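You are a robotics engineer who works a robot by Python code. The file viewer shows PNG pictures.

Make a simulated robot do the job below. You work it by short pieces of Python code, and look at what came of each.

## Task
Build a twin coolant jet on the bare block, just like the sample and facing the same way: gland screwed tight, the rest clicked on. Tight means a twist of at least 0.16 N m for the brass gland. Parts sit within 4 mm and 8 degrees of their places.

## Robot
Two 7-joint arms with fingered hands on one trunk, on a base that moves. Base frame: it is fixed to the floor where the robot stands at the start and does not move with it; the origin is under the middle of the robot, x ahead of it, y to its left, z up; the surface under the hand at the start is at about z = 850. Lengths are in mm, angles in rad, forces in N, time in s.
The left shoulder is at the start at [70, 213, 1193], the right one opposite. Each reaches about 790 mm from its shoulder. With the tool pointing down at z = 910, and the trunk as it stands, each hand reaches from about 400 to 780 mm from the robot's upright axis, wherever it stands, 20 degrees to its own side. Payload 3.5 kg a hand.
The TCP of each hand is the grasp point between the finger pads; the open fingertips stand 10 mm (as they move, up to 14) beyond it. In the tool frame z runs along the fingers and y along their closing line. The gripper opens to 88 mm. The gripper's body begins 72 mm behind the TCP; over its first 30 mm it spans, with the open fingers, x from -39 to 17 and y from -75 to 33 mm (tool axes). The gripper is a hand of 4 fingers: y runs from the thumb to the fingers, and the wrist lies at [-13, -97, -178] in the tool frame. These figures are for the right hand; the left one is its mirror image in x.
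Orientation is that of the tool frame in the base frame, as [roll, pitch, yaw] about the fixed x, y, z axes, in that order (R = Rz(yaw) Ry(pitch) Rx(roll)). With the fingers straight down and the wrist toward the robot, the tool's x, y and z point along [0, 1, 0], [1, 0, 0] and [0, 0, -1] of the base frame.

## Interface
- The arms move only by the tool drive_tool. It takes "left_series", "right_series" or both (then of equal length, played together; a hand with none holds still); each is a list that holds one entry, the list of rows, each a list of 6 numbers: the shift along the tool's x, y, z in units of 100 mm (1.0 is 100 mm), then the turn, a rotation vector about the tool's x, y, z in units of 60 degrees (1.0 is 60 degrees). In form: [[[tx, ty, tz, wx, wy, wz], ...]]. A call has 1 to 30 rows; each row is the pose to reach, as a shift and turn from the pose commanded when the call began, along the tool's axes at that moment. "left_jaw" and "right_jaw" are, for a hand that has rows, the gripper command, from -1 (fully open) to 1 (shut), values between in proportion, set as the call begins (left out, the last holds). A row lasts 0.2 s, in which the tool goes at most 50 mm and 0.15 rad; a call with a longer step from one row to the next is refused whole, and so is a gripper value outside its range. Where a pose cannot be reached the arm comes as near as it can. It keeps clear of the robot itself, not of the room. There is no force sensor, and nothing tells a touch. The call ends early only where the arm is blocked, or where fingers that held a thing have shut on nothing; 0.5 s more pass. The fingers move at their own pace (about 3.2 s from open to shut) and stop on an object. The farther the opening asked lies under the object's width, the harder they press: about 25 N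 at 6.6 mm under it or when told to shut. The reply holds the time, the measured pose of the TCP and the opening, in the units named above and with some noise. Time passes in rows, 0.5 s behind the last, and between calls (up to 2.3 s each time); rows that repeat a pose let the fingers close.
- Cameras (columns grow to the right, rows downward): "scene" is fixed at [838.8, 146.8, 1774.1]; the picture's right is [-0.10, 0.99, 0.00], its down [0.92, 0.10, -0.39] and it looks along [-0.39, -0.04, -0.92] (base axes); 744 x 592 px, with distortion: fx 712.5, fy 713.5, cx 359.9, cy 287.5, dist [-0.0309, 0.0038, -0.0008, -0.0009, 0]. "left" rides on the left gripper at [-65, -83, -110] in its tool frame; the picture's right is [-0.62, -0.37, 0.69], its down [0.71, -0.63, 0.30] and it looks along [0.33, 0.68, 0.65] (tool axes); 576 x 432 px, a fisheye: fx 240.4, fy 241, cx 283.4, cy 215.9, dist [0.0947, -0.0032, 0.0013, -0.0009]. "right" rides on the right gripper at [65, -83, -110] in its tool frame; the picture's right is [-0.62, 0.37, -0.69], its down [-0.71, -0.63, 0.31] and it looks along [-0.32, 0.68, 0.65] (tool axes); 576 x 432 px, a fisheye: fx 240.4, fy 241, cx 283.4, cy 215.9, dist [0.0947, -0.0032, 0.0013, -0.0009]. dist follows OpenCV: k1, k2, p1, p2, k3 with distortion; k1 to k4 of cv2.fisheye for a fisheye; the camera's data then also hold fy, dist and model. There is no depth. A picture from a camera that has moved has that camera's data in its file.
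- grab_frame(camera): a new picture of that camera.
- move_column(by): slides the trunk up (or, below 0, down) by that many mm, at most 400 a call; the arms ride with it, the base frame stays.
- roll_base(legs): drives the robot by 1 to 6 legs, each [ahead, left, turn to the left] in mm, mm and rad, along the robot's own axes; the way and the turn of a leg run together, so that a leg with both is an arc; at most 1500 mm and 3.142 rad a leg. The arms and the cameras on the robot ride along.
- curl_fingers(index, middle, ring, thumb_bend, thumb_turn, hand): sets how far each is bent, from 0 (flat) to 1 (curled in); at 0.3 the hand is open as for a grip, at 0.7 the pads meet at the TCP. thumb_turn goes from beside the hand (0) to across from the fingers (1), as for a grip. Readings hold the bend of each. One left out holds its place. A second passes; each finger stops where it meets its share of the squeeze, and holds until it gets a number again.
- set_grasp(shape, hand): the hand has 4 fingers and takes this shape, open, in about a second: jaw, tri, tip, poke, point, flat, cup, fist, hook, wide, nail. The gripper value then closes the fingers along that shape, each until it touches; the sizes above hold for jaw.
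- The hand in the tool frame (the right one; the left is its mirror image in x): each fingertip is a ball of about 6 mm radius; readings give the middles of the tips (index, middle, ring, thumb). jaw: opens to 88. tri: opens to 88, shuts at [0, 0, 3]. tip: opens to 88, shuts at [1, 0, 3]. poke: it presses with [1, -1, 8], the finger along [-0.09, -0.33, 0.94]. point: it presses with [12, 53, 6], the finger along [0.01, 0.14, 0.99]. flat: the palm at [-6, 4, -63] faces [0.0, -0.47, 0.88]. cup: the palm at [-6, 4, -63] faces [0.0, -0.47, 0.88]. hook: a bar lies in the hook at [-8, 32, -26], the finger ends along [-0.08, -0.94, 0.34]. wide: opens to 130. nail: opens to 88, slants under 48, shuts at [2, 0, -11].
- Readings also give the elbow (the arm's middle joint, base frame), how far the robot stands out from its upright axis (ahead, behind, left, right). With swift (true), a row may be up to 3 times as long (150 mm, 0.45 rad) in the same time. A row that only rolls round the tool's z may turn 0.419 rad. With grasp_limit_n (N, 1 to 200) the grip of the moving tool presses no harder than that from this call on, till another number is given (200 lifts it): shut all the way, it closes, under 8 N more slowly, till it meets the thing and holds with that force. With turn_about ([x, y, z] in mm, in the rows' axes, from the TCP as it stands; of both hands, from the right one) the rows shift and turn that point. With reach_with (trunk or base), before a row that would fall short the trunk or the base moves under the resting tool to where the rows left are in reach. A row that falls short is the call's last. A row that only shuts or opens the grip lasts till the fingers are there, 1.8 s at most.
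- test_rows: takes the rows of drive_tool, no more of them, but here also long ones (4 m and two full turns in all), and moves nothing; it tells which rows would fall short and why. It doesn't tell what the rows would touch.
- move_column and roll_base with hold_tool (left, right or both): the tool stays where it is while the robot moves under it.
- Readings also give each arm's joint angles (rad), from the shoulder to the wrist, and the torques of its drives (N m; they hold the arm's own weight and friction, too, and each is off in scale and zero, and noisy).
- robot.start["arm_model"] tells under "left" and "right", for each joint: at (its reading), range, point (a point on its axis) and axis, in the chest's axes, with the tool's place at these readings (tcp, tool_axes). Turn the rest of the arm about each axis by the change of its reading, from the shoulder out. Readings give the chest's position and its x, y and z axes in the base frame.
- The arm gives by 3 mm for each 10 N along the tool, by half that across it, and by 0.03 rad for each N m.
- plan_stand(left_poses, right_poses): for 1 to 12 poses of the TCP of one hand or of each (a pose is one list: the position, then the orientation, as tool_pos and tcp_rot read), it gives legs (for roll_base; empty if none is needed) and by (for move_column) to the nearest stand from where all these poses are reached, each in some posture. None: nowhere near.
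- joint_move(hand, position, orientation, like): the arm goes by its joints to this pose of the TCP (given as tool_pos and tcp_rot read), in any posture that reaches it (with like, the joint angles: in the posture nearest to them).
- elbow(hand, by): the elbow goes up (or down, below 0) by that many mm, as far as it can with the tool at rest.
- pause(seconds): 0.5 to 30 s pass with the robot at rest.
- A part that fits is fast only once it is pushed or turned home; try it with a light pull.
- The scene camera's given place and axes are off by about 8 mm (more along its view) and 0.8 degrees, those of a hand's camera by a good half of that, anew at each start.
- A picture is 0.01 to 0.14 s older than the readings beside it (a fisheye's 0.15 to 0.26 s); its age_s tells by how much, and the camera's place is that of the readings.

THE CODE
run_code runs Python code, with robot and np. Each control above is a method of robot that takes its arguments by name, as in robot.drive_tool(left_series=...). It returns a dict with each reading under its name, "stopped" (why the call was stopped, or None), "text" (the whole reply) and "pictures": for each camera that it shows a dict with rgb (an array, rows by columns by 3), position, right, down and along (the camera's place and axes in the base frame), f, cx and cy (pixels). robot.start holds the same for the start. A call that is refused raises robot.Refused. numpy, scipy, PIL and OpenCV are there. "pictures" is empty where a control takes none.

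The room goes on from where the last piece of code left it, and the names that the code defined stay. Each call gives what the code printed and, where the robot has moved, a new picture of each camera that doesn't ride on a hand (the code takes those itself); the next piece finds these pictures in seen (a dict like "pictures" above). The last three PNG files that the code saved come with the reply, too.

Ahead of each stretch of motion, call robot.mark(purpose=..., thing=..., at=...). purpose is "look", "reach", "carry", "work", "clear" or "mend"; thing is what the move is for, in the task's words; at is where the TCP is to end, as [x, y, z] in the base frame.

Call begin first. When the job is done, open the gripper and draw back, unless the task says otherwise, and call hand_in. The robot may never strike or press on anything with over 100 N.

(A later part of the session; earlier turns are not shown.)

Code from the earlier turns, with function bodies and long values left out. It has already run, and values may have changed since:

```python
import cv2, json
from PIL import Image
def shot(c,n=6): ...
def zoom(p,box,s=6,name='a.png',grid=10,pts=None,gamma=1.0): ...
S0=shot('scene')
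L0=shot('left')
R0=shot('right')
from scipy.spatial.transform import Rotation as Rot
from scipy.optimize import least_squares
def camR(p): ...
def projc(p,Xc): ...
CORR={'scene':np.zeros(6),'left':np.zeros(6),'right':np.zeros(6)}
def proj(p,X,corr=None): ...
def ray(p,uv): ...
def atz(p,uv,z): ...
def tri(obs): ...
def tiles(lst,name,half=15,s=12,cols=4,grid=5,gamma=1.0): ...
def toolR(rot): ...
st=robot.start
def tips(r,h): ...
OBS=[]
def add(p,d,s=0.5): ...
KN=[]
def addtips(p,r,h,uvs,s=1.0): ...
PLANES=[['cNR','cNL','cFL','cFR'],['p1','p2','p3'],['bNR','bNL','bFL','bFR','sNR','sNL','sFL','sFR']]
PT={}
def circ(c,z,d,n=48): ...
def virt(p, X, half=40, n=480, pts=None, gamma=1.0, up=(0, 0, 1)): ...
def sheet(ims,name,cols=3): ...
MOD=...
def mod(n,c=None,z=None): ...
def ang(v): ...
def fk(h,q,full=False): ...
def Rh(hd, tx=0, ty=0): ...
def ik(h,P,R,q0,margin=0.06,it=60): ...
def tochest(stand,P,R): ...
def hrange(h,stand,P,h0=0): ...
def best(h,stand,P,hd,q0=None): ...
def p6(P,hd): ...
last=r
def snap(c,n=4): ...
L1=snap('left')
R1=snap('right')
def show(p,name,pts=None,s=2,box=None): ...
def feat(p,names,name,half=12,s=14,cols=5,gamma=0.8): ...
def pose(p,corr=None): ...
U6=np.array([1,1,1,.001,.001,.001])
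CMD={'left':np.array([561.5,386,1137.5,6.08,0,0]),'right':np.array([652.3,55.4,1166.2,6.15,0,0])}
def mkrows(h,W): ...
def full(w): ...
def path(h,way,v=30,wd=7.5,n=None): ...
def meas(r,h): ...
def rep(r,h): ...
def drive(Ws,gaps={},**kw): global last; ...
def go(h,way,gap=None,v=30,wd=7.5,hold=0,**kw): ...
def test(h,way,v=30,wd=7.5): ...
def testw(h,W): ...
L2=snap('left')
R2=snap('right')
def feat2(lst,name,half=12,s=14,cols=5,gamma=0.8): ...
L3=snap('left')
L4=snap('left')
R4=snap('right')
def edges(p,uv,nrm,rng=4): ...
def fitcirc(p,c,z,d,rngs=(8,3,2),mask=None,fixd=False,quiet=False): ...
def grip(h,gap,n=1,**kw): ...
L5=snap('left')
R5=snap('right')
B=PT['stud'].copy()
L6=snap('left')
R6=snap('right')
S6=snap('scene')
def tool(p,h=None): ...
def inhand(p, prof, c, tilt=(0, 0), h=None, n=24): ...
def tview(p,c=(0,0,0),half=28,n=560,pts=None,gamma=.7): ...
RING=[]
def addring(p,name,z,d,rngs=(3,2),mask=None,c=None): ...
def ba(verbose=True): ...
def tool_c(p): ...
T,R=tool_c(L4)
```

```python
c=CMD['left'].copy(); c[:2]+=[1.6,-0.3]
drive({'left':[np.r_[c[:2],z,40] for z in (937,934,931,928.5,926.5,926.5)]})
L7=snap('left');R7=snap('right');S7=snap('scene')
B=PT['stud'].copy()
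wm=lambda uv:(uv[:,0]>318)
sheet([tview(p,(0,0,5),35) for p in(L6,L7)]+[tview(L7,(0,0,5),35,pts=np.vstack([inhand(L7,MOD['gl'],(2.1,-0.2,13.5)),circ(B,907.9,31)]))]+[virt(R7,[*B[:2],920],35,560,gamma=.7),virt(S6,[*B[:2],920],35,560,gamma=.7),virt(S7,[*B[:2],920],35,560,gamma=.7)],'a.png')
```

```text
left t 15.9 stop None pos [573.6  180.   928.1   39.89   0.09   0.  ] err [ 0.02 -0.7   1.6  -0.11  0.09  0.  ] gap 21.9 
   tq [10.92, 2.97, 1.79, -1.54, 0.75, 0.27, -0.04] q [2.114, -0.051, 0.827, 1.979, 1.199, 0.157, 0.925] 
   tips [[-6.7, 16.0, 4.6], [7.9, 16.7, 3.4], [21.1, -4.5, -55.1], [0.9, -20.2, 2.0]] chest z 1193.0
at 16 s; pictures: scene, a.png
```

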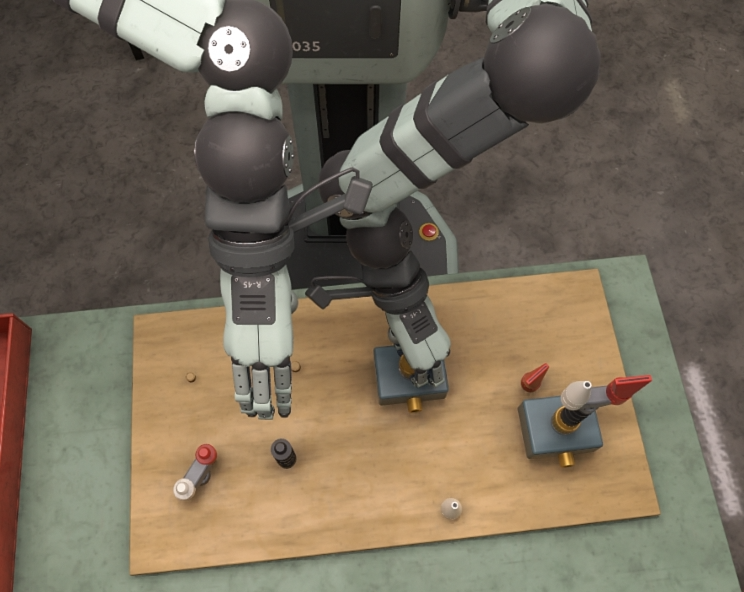

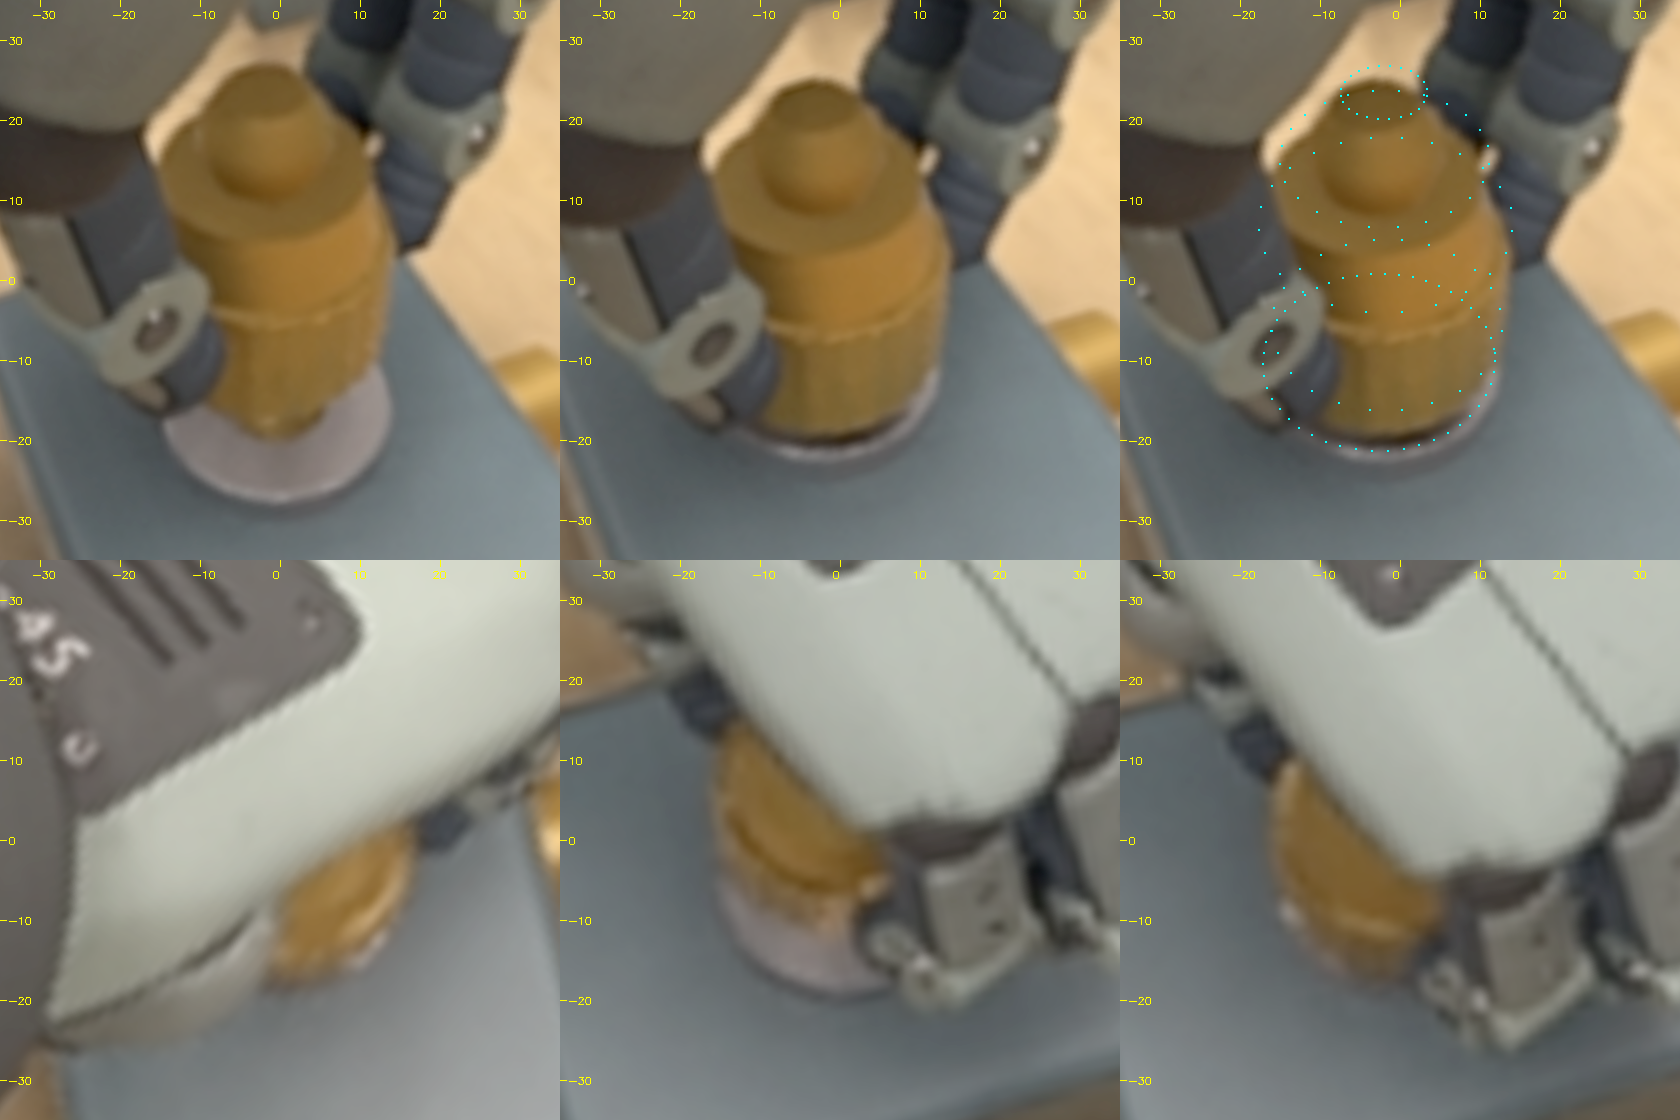

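```python
L0['r']=R0['r']=st
MNT={}
for h,ps in(('left',(L0,L1,L2,L3,L4,L5,L6,L7)),('right',(R0,R1,R2,R4,R5,R6,R7))):
    A=[];Q=[]
    for p in ps:
        r=p['r'];T=np.array(r[h+'_tool_pos']);R=toolR(r[h+'_tcp_rot']);A.append(R.T@(p['position']-T));Q.append(R.T@camR(p))
    Rm=Rot.from_matrix(Q).mean(); MNT[h]=(np.mean(A,0),Rm.as_matrix())
    for p,a,q in zip(ps,A,Q): print(h,p['position'],a.round(1),((Rm.inv()*Rot.from_matrix(q)).as_rotvec()*1000).round(1))
    print(MNT[h][0])
a=[zoom(p,(230,195,350,315),5,None,gamma=.7) for p in(L5,L6,L7)]
sheet(a,'a.png')
```

```text
left [ 391.9  234.6 1246.8] [ -66.3  -83.9 -109.3] [-1.6  0.2  3.6]
left [ 485.6  312.8 1247.1] [ -64.4  -82.9 -109.8] [-1.7  2.   1.1]
left [ 613.7  208.6 1034.1] [ -65.8  -83.  -111. ] [-0.4  0.6  1.1]
left [ 546.4  181.8 1031. ] [ -64.8  -80.9 -111.1] [ 0.3 -0.6 -1. ]
left [547.1 178.3 988.5] [ -66.3  -82.5 -109.2] [ 0.4 -1.9 -0.9]
left [547.1 178.7 988.5] [ -66.3  -82.5 -109.3] [ 0.  -1.8 -1.2]
left [ 548.5   76.5 1051.2] [ -65.   -83.4 -111. ] [ 1.9 -0.2 -2.2]
left [ 551.    76.3 1037.9] [ -65.1  -84.  -109.7] [ 1.1  1.8 -0.4]
[ -65.503  -82.885 -110.048]
right [ 447.8   26.1 1275.1] [  65.7  -82.6 -109.5] [2.1 0.9 0.1]
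right [ 561.5  111.7 1276.3] [  65.9  -83.8 -109.8] [0.1 0.  0.1]
right [ 561.9  111.3 1276.1] [  65.8  -83.8 -109.8] [-0.1 -0.5  0.1]
right [ 561.6  111.3 1276.1] [  65.8  -83.9 -109.8] [ 0.1 -0.3 -0.1]
right [ 561.8  111.3 1276.1] [  65.8  -83.8 -109.8] [-0.  -0.5 -0. ]
right [ 563.2  109.8 1275.9] [  65.7  -81.8 -109.2] [-1.  -0.   0.1]
right [ 563.   109.4 1276.1] [  65.8  -81.8 -109.1] [-1.2  0.4 -0.3]
[  65.785  -83.094 -109.576]
at 16 s; pictures: a.png
```

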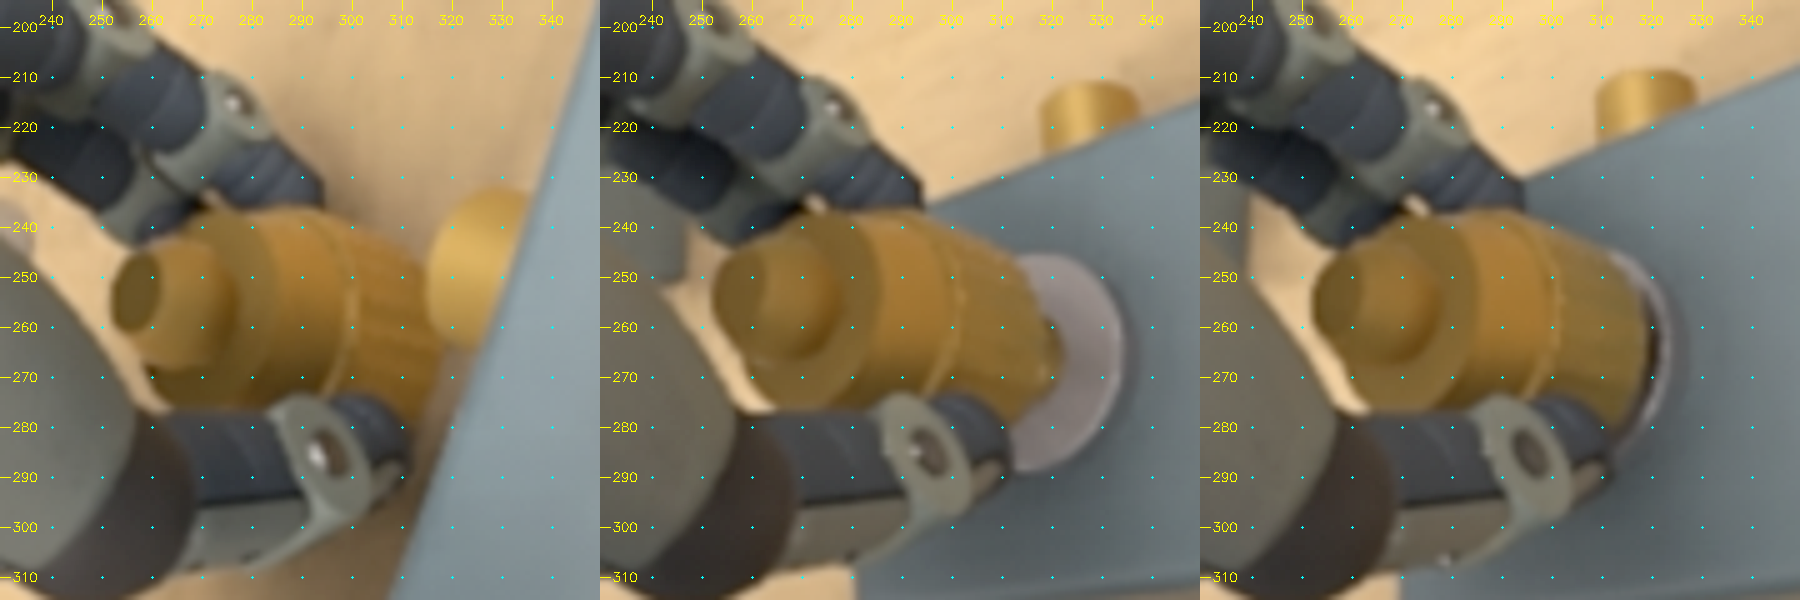

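```python
MNT['left']=(np.array([-65.3,-83,-110.]),MNT['left'][1]);MNT['right']=(np.array([65.3,-83,-110.]),MNT['right'][1])
def tool(p,h=None):
    a,Q=MNT[p['cam']]; R=camR(p)@Q.T; return p['position']-R@a,R
ERR={'left':np.array([-0.9,0.1,1.0])}
def about(hd,z,off=(1.3,-0.7),h='left'):
    P=B-Rh(hd)@np.r_[off,0]-ERR[h]; return np.r_[P[:2],z,hd,0,0]
def turn(h1,z1,off=(1.3,-0.7),step=8,hold=1,gap=None,**kw):
    h0,z0=CMD['left'][3],CMD['left'][2]; n=max(1,int(np.ceil(abs(h1-h0)/step))); w=np.ones(n)
    if n>=4: w=np.r_[.5,w[1:],.5]
    s=np.cumsum(w)/w.sum(); W=[about(h0+(h1-h0)*t,z0+(z1-z0)*t,off) for t in s]
    return drive({'left':W+[W[-1]]*hold},{'left':gap},**kw)
robot.mark(purpose='work',thing='brass gland',at=[571,181,923])
turn(-30,924)
L8=snap('left');S8=snap('scene')
print(tool(L7)[0],tool(L8)[0])
sheet([zoom(p,(230,195,350,315),6,None,gamma=.7) for p in(L7,L8)]+[tview(p,(0,0,5),30,720) for p in(L7,L8)],'a.png',2)
```

```text
left t 18.3 stop None pos [572.1  178.5  926.9  -29.9   -0.32  -0.06] err [ 0.4  -1.01  2.9   0.1  -0.32 -0.06] gap 21.8 
   tq [10.51, -0.91, 2.74, -1.08, -0.27, 0.06, -0.1] q [2.159, 0.497, 0.625, 2.131, 0.326, 0.333, -0.808] 
   tips [[-6.7, 15.0, 3.1], [6.5, 17.1, 2.9], [21.1, -4.5, -55.1], [0.9, -20.2, 2.0]] chest z 1192.8
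[572.864 179.307 927.607] [571.512 179.342 926.813]
at 18 s; pictures: scene, a.png
```

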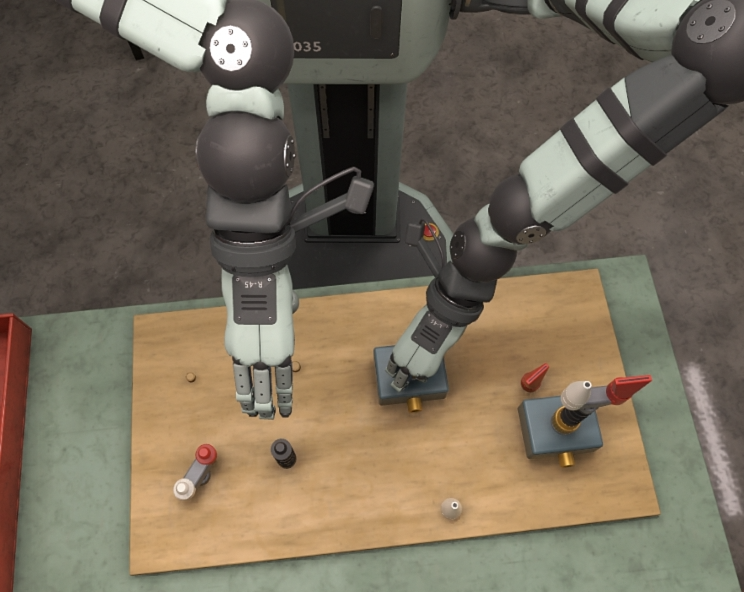

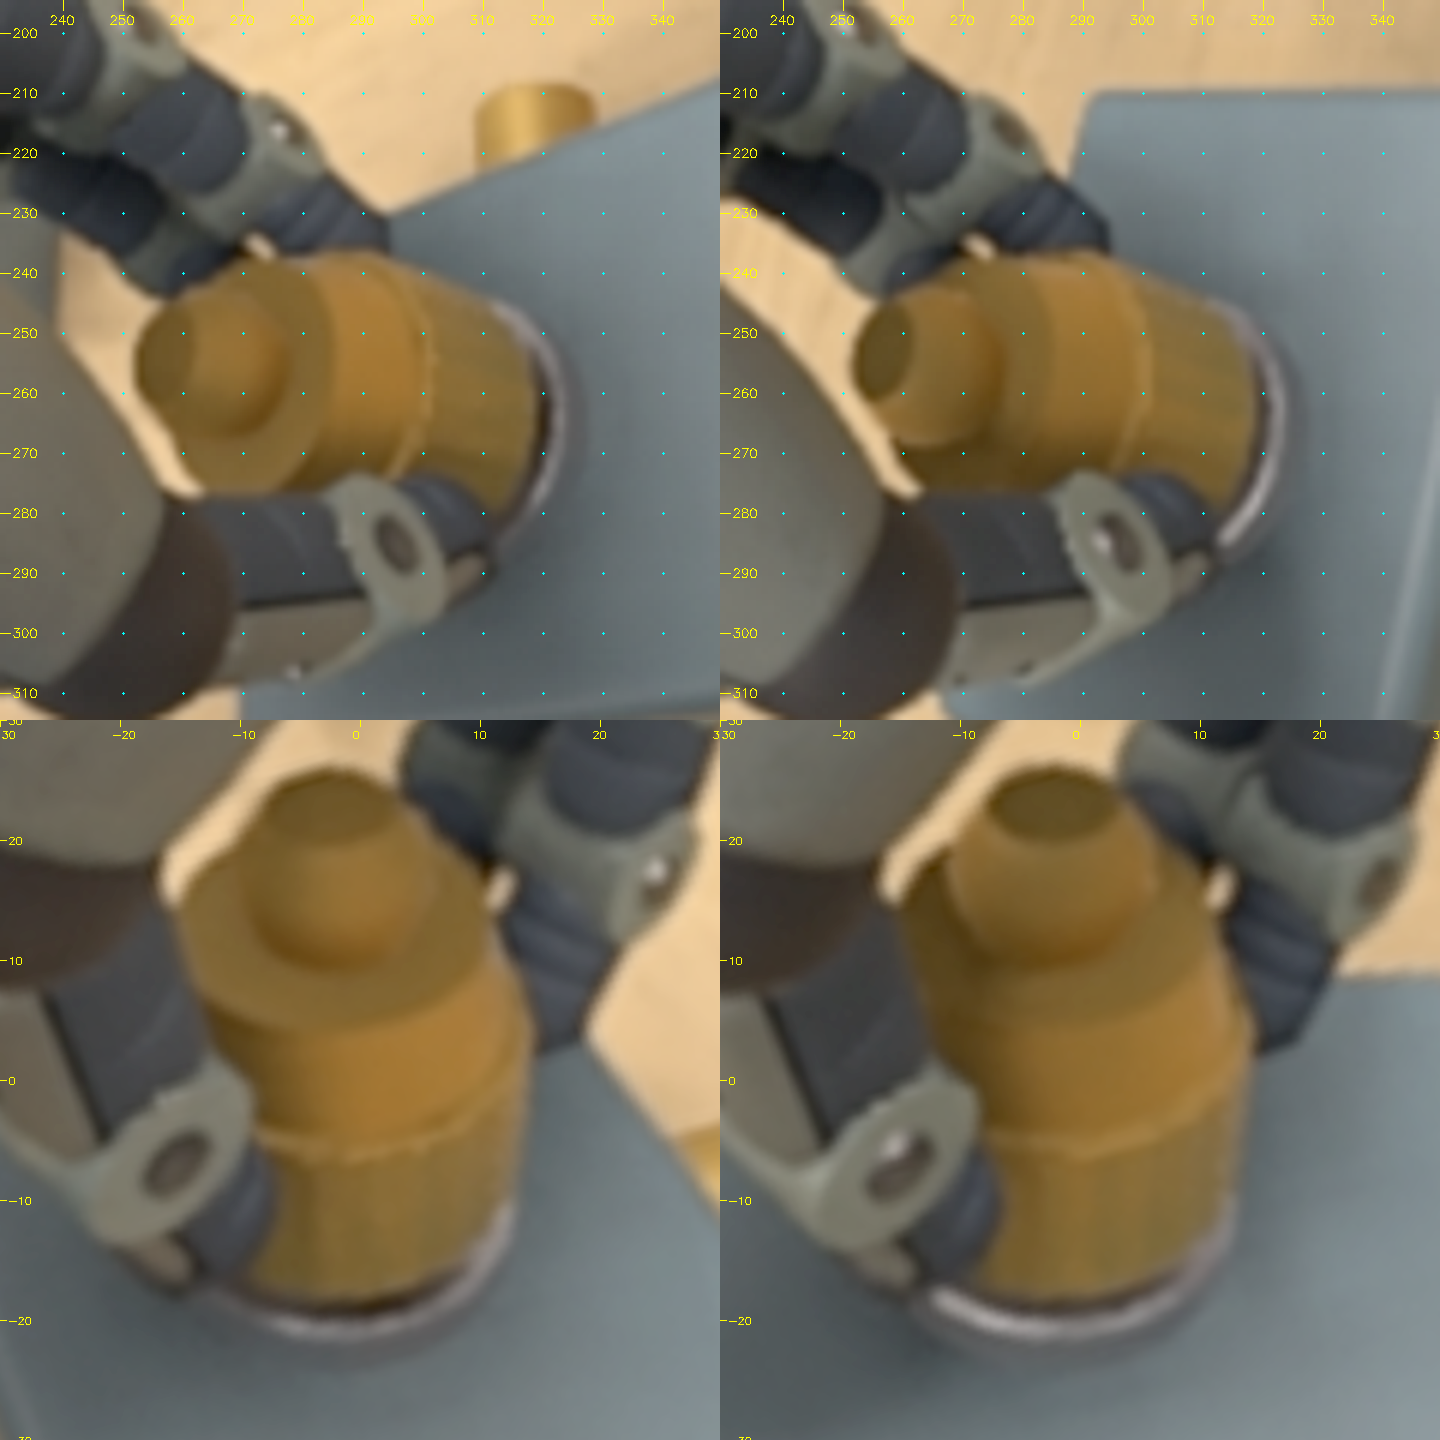

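```python
def chest(r=None):
    r=r or last; return np.array(r['chest position']),np.array(r['chest axes']).T
def segd(P,a,b):
    t=np.clip((P-a)@(b-a)/((b-a)@(b-a)),0,1); return np.linalg.norm(P-(a+np.outer(t,b-a)),axis=1).min()
SAMP=np.array([[x,y,z] for x,y in[(624.8,352.8),(614.3,400),(618,383),(610,418)] for z in(1030,1050,1070,1088)])
def predict(h,W,OB=SAMP):
    q=last[h+'_joint angles'];c,Rc=chest()
    for w in W:
        w=full(w); q,ok=ik(h,Rc.T@(w[:3]-c),Rc.T@Rh(*w[3:]),q); pt=fk(h,q,True)[3]@Rc.T+c
        cam=w[:3]+Rh(*w[3:])@MNT[h][0]
        print(w[:4].round(0),ok,q.round(2),'elbow',pt[3].round(0),'j5',pt[4].round(0),'d fore/wrist/cam',round(segd(OB,pt[3],pt[4])),round(segd(OB,pt[4],pt[5])),round(np.linalg.norm(OB-cam,axis=1).min()))
W=[about(a,924) for a in range(-40,-181,-10)]
predict('left',W); testw('left',W)
```

```text
[571. 180. 924. -40.] True [ 2.14  0.54  0.6   2.08  0.24  0.2  -1.04] elbow [ 387.  417. 1314.] j5 [ 485.  285. 1163.] d fore/wrist/cam 173 157 233
[571. 180. 924. -50.] True [ 2.13  0.55  0.58  2.02  0.17  0.05 -1.22] elbow [ 385.  422. 1310.] j5 [ 494.  297. 1160.] d fore/wrist/cam 160 140 218
[571. 180. 924. -60.] True [ 2.12  0.55  0.56  1.96  0.13 -0.1  -1.38] elbow [ 387.  421. 1308.] j5 [ 505.  305. 1158.] d fore/wrist/cam 147 124 202
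[571. 180. 924. -70.] True [ 2.11  0.53  0.55  1.89  0.1  -0.25 -1.52] elbow [ 391.  417. 1306.] j5 [ 518.  309. 1157.] d fore/wrist/cam 135 109 186
[571. 180. 924. -80.] True [ 2.1   0.5   0.54  1.82  0.07 -0.41 -1.64] elbow [ 397.  409. 1305.] j5 [ 531.  310. 1156.] d fore/wrist/cam 123 96 168
[570. 180. 924. -90.] True [ 2.08  0.46  0.53  1.74  0.05 -0.56 -1.76] elbow [ 405.  398. 1304.] j5 [ 546.  308. 1155.] d fore/wrist/cam 113 87 149
[ 570.  181.  924. -100.] True [ 2.06  0.4   0.51  1.66  0.03 -0.7  -1.88] elbow [ 413.  385. 1302.] j5 [ 560.  303. 1155.] d fore/wrist/cam 105 84 131
[ 570.  181.  924. -110.] True [ 2.05  0.34  0.49  1.58  0.   -0.83 -1.99] elbow [ 422.  369. 1300.] j5 [ 573.  295. 1154.] d fore/wrist/cam 101 85 113
[ 570.  181.  924. -120.] True [ 2.03  0.27  0.46  1.51 -0.02 -0.96 -2.1 ] elbow [ 430.  351. 1298.] j5 [ 586.  285. 1153.] d fore/wrist/cam 102 91 97
[ 570.  181.  924. -130.] True [ 2.02  0.2   0.43  1.43 -0.04 -1.07 -2.21] elbow [ 437.  332. 1296.] j5 [ 597.  273. 1152.] d fore/wrist/cam 106 101 84
[ 570.  182.  924. -140.] True [ 2.01  0.12  0.38  1.37 -0.08 -1.17 -2.32] elbow [ 443.  311. 1294.] j5 [ 606.  259. 1152.] d fore/wrist/cam 115 113 76
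[ 570.  182.  924. -150.] True [ 2.    0.05  0.33  1.32 -0.11 -1.26 -2.43] elbow [ 447.  290. 1292.] j5 [ 614.  244. 1151.] d fore/wrist/cam 126 126 75
[ 571.  182.  924. -160.] True [ 2.   -0.03  0.27  1.27 -0.16 -1.33 -2.54] elbow [ 449.  268. 1290.] j5 [ 619.  228. 1150.] d fore/wrist/cam 140 139 81
[ 571.  182.  924. -170.] True [ 2.   -0.11  0.21  1.24 -0.2  -1.38 -2.65] elbow [ 450.  247. 1289.] j5 [ 621.  212. 1150.] d fore/wrist/cam 154 154 93
[ 571.  182.  924. -180.] True [ 2.   -0.19  0.14  1.22 -0.26 -1.41 -2.76] elbow [ 448.  225. 1288.] j5 [ 622.  196. 1151.] d fore/wrist/cam 169 169 109
every row is in reach
left fingertips at the last pose, as now bent (base frame): [[555.0, 189.0, 921.0], [553.0, 175.0, 921.0], [574.0, 161.0, 979.0], [590.0, 182.0, 922.0]]
at 18 s; pictures: scene
```

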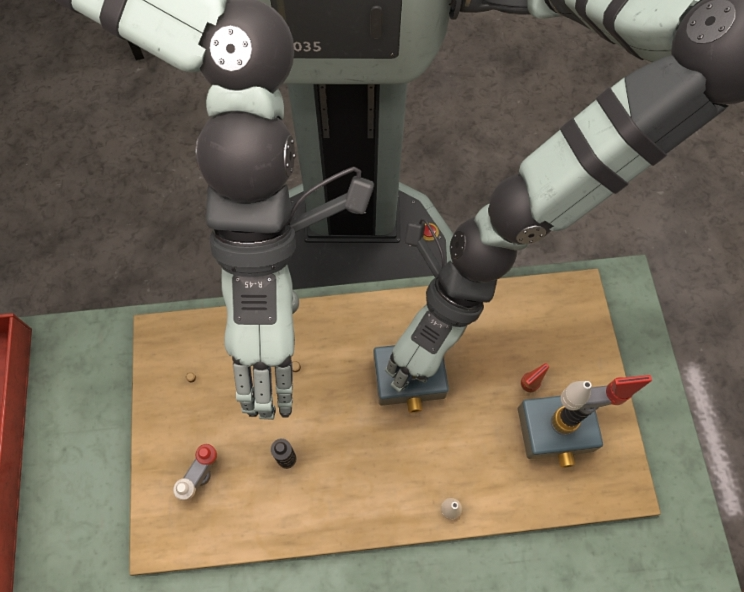

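```python
turn(-140,923.3)
L9=snap('left');S9=snap('scene')
print(tool(L9)[0])
sheet([tview(p,(0,0,5),30,720) for p in(L8,L9)]+[virt(L9,(619.6,376.3,925),30,720,gamma=.7),virt(S9,(*B[:2],920),30,720,gamma=.7)],'a.png',2)
```

```text
left t 21.7 stop None pos [ 569.1   180.9   925.7  -140.36   -0.03    0.23] err [-1.28 -0.63  2.4  -0.36 -0.03  0.23] gap 22.1 
   tq [11.67, -0.08, 0.45, -2.43, 0.03, -0.23, -0.04] q [2.028, 0.119, 0.365, 1.388, -0.122, -1.168, -2.297] 
   tips [[-7.4, 15.7, 3.1], [6.5, 17.1, 2.9], [21.1, -4.5, -55.1], [-1.2, -20.1, 1.6]] chest z 1192.9
[568.571 180.45  927.444]
at 22 s; pictures: scene, a.png
```

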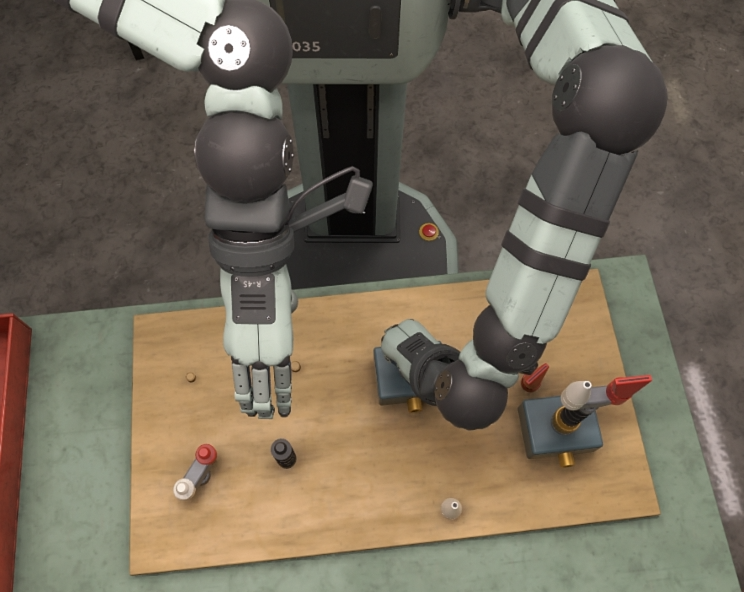

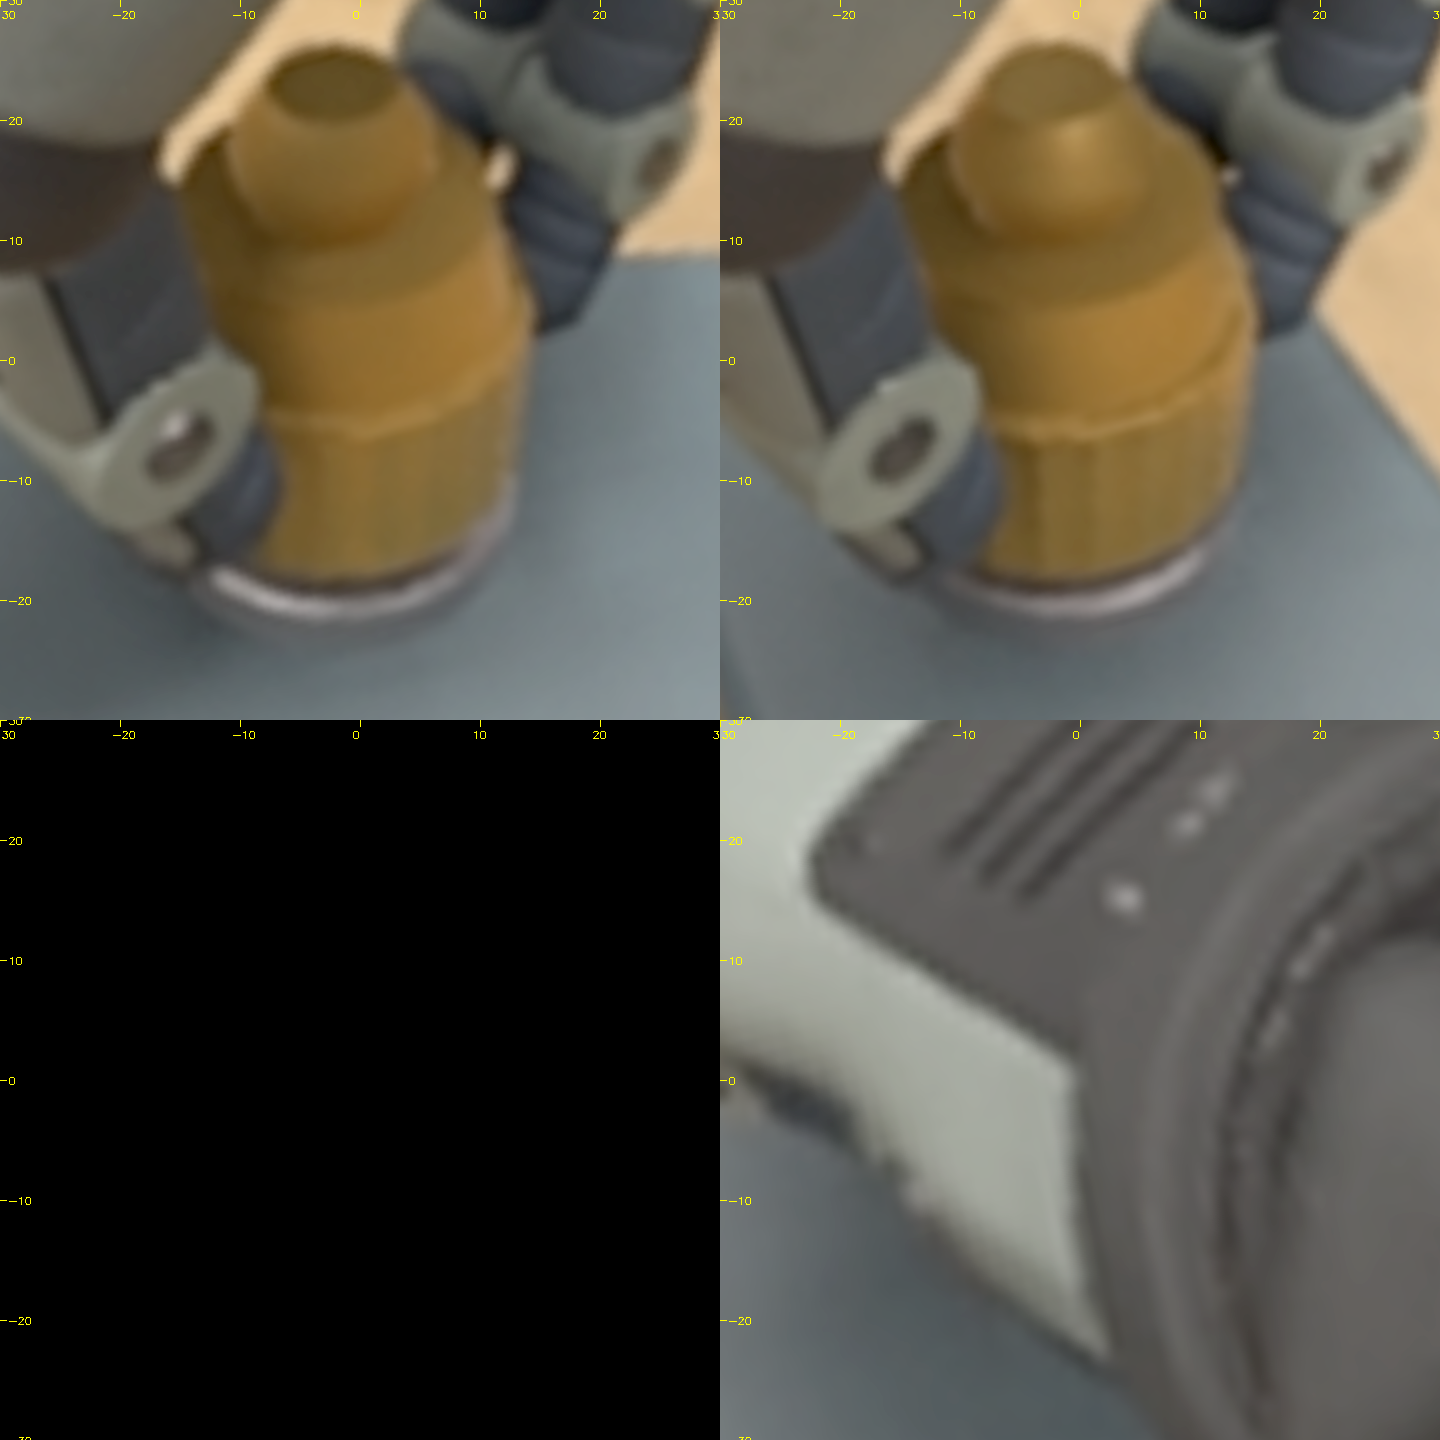

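```python
import matplotlib
```

```text
Traceback (most recent call last):
  File "code28", line 2, in <module>
    import matplotlib
ModuleNotFoundError: No module named 'matplotlib'
at 22 s; pictures: none, as the robot has not moved
```

```python
def prof(p,x0=-3,x1=2):
    im=tview(p,(0,0,5),30,600,gamma=1).astype(float); return im[:,int(300+x0*10):int(300+x1*10)].mean(1)
def plotp(ps,name,lo=-28,hi=28):
    im=np.full((700,1700,3),255,np.uint8); cols=[(255,0,0),(0,160,0),(0,0,255),(0,0,0),(200,0,200),(0,180,180)]
    v=30-(np.arange(600)+.5)/10
    for t in range(lo,hi+1):
        X=int((t-lo)/(hi-lo)*1699); cv2.line(im,(X,0),(X,699),(225,225,225),1)
        if t%2==0: cv2.putText(im,str(t),(X-8,14),0,.4,(0,0,0),1)
    for p,c in zip(ps,cols):
        y=prof(p)[:,0]; cv2.polylines(im,[np.c_[(v-lo)/(hi-lo)*1699,699-y*4].astype(np.int32)],False,c,1,cv2.LINE_AA)
    Image.fromarray(im).save(name)
plotp([L7,L8,L9],'a.png',-28,2)
sheet([zoom(p,(260,180,430,350),5,None,gamma=.7) for p in(L7,L9)],'b.png',2)
sheet([virt(L2,(619.6,376.3,920),25,600,gamma=.6),virt(L1,(619.6,376.3,920),25,600,gamma=.6),virt(L9,(*B[:2],920),25,600,gamma=.6)],'c.png',3)
```

```text
at 22 s; pictures: a.png, b.png, c.png
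```

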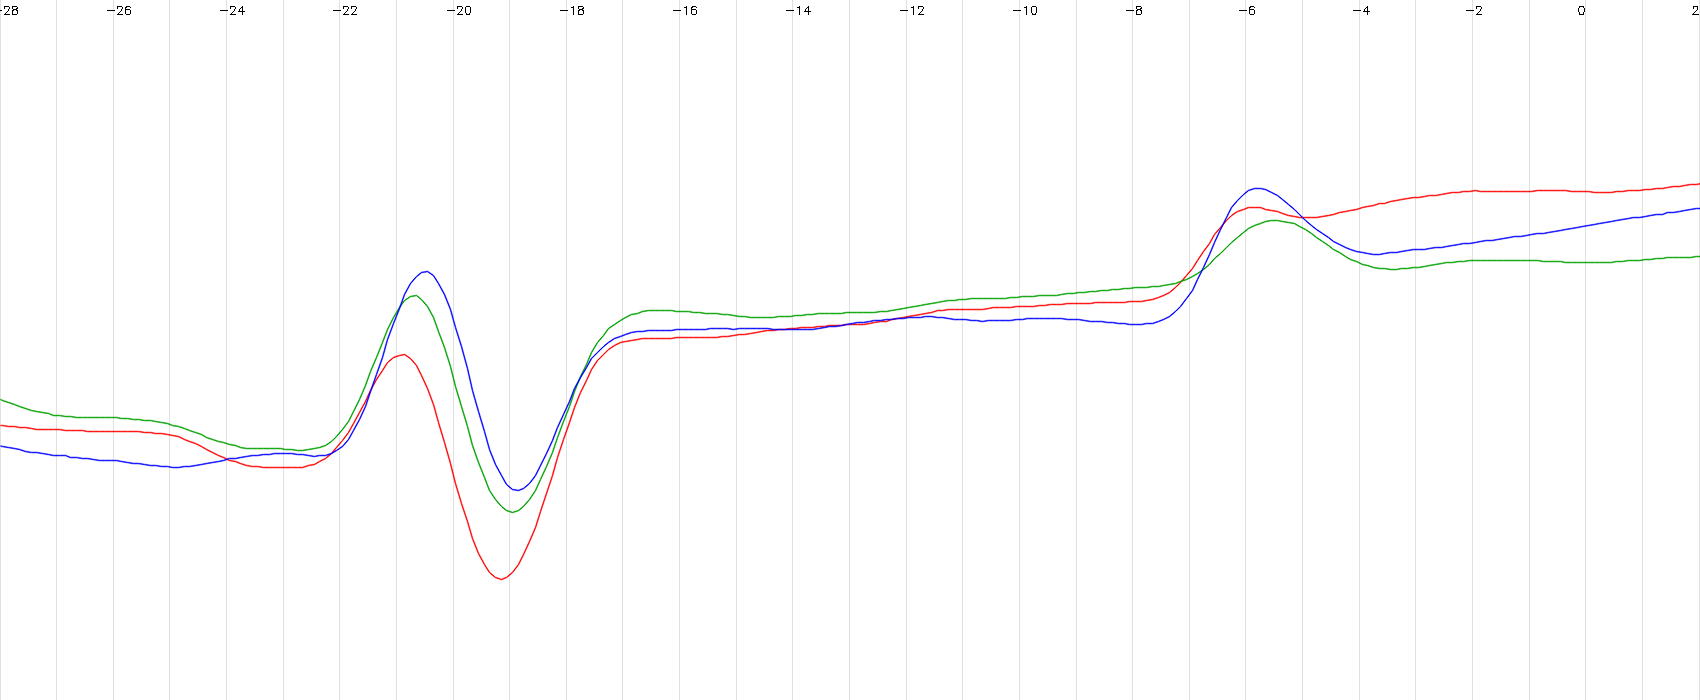

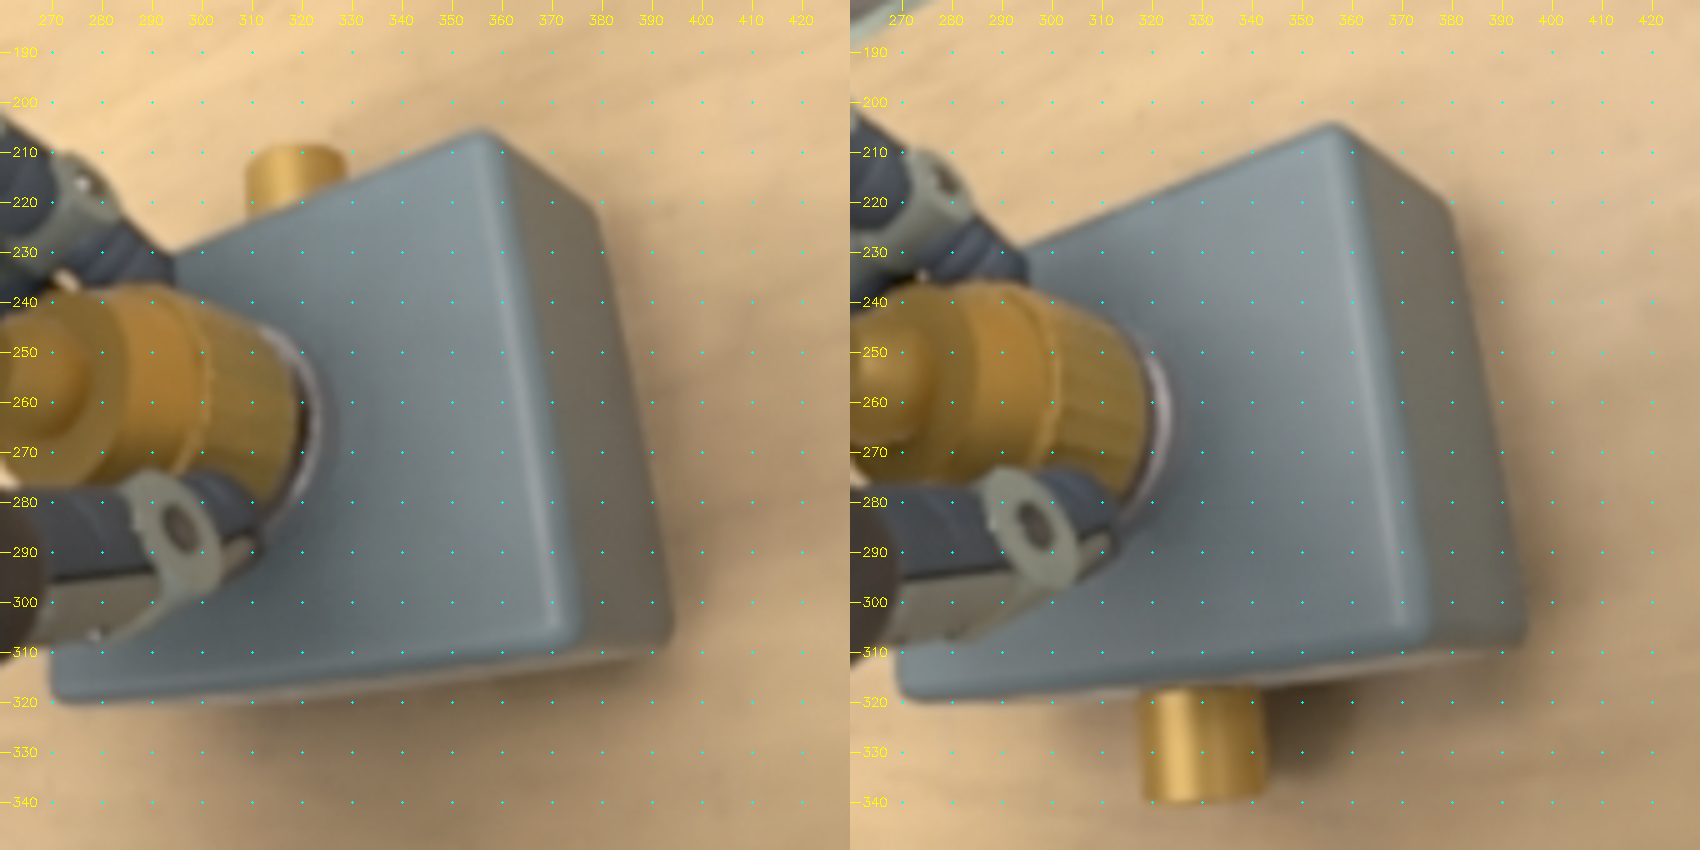

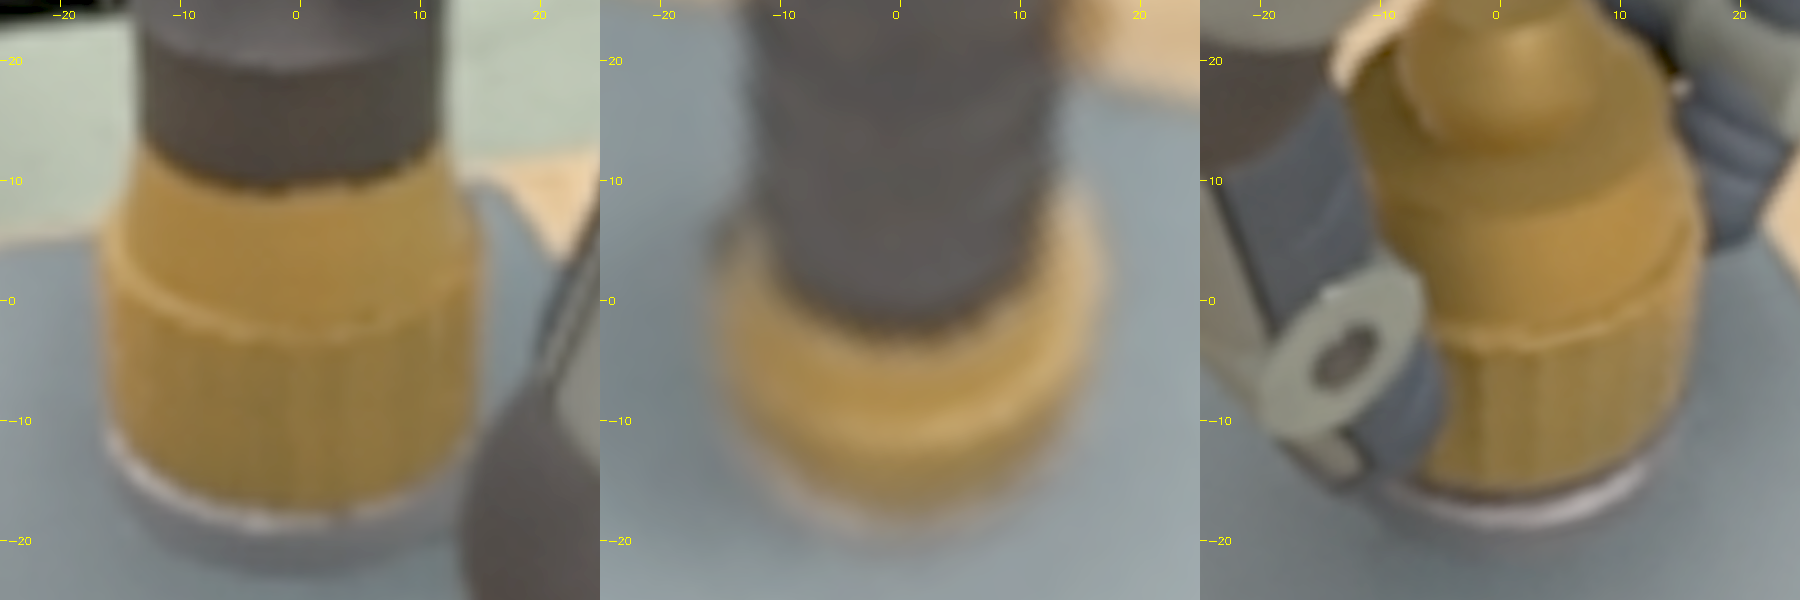

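```python
def rewind(z,h1=40,force=15):
    c=CMD['left'].copy(); c[2]=z
    drive({'left':[c,c]},{'left':44})
    h0=c[3]; mid=about(h1,z,(0.6,-0.4)); n=int(np.ceil(abs(h1-h0-10)/16))
    W=[np.r_[mid[:3],a,0,0] for a in np.linspace(h0+5,h1-5,n+1)]+[about(h1,z)]
    drive({'left':W})
    grip('left',0,1,grasp_limit_n=force)
rewind(925)
La=snap('left')
turn(-140,923.2)
Lb=snap('left')
plotp([L7,L9,La,Lb],'a.png',-28,2)
sheet([tview(p,(0,0,5),30,600) for p in(L9,La,Lb)],'b.png',3)
```

```text
left t 22.5 stop None pos [ 570.1   181.5   923.8  -140.13   -0.21   -0.11] err [-0.28 -0.03 -1.2  -0.13 -0.21 -0.11] gap 27.2 
   tq [14.01, -0.12, 1.52, -3.37, -0.19, -0.22, 0.06] q [2.025, 0.115, 0.365, 1.384, -0.119, -1.171, -2.293] 
   tips [[-8.6, 18.1, 2.6], [7.3, 20.4, 4.9], [21.1, -4.5, -55.1], [-0.3, -22.1, 2.9]] chest z 1192.8
left t 25.6 stop None pos [572.4  179.7  925.5   40.     0.26  -0.23] err [-0.72 -0.74  0.5   0.    0.26 -0.23] gap 44.1 
   tq [11.46, 1.79, 2.61, -1.7, 0.58, 0.28, -0.06] q [2.103, -0.047, 0.831, 1.977, 1.204, 0.166, 0.927] 
   tips [[-8.3, 27.9, 3.5], [7.2, 27.5, 3.3], [21.0, -5.8, -46.3], [0.2, -29.1, 2.7]] chest z 1192.8
left t 27.3 stop None pos [572.3  179.7  925.5   39.83   0.15  -0.11] err [-0.82 -0.74  0.5  -0.17  0.15 -0.11] gap 23.0 
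   tq [12.0, 2.18, 2.27, -1.27, 0.83, 0.03, -0.04] q [2.101, -0.047, 0.831, 1.977, 1.203, 0.168, 0.923] 
   tips [[-6.3, 15.6, 2.3], [8.1, 17.1, 3.2], [20.9, -6.5, -50.5], [-1.3, -19.6, 2.2]] chest z 1192.9
left t 32.5 stop None pos [ 569.2   182.7   922.7  -140.08   -0.38    0.11] err [-1.18  1.17 -0.5  -0.08 -0.38  0.11] gap 22.8 
   tq [14.53, 0.01, 1.97, -3.52, -0.54, -0.26, -0.06] q [2.019, 0.124, 0.375, 1.386, -0.096, -1.169, -2.313] 
   tips [[-6.3, 15.6, 2.3], [8.1, 17.1, 3.2], [20.8, -2.7, -55.1], [1.4, -19.9, 2.3]] chest z 1193.0
at 33 s; pictures: scene, a.png, b.png
```

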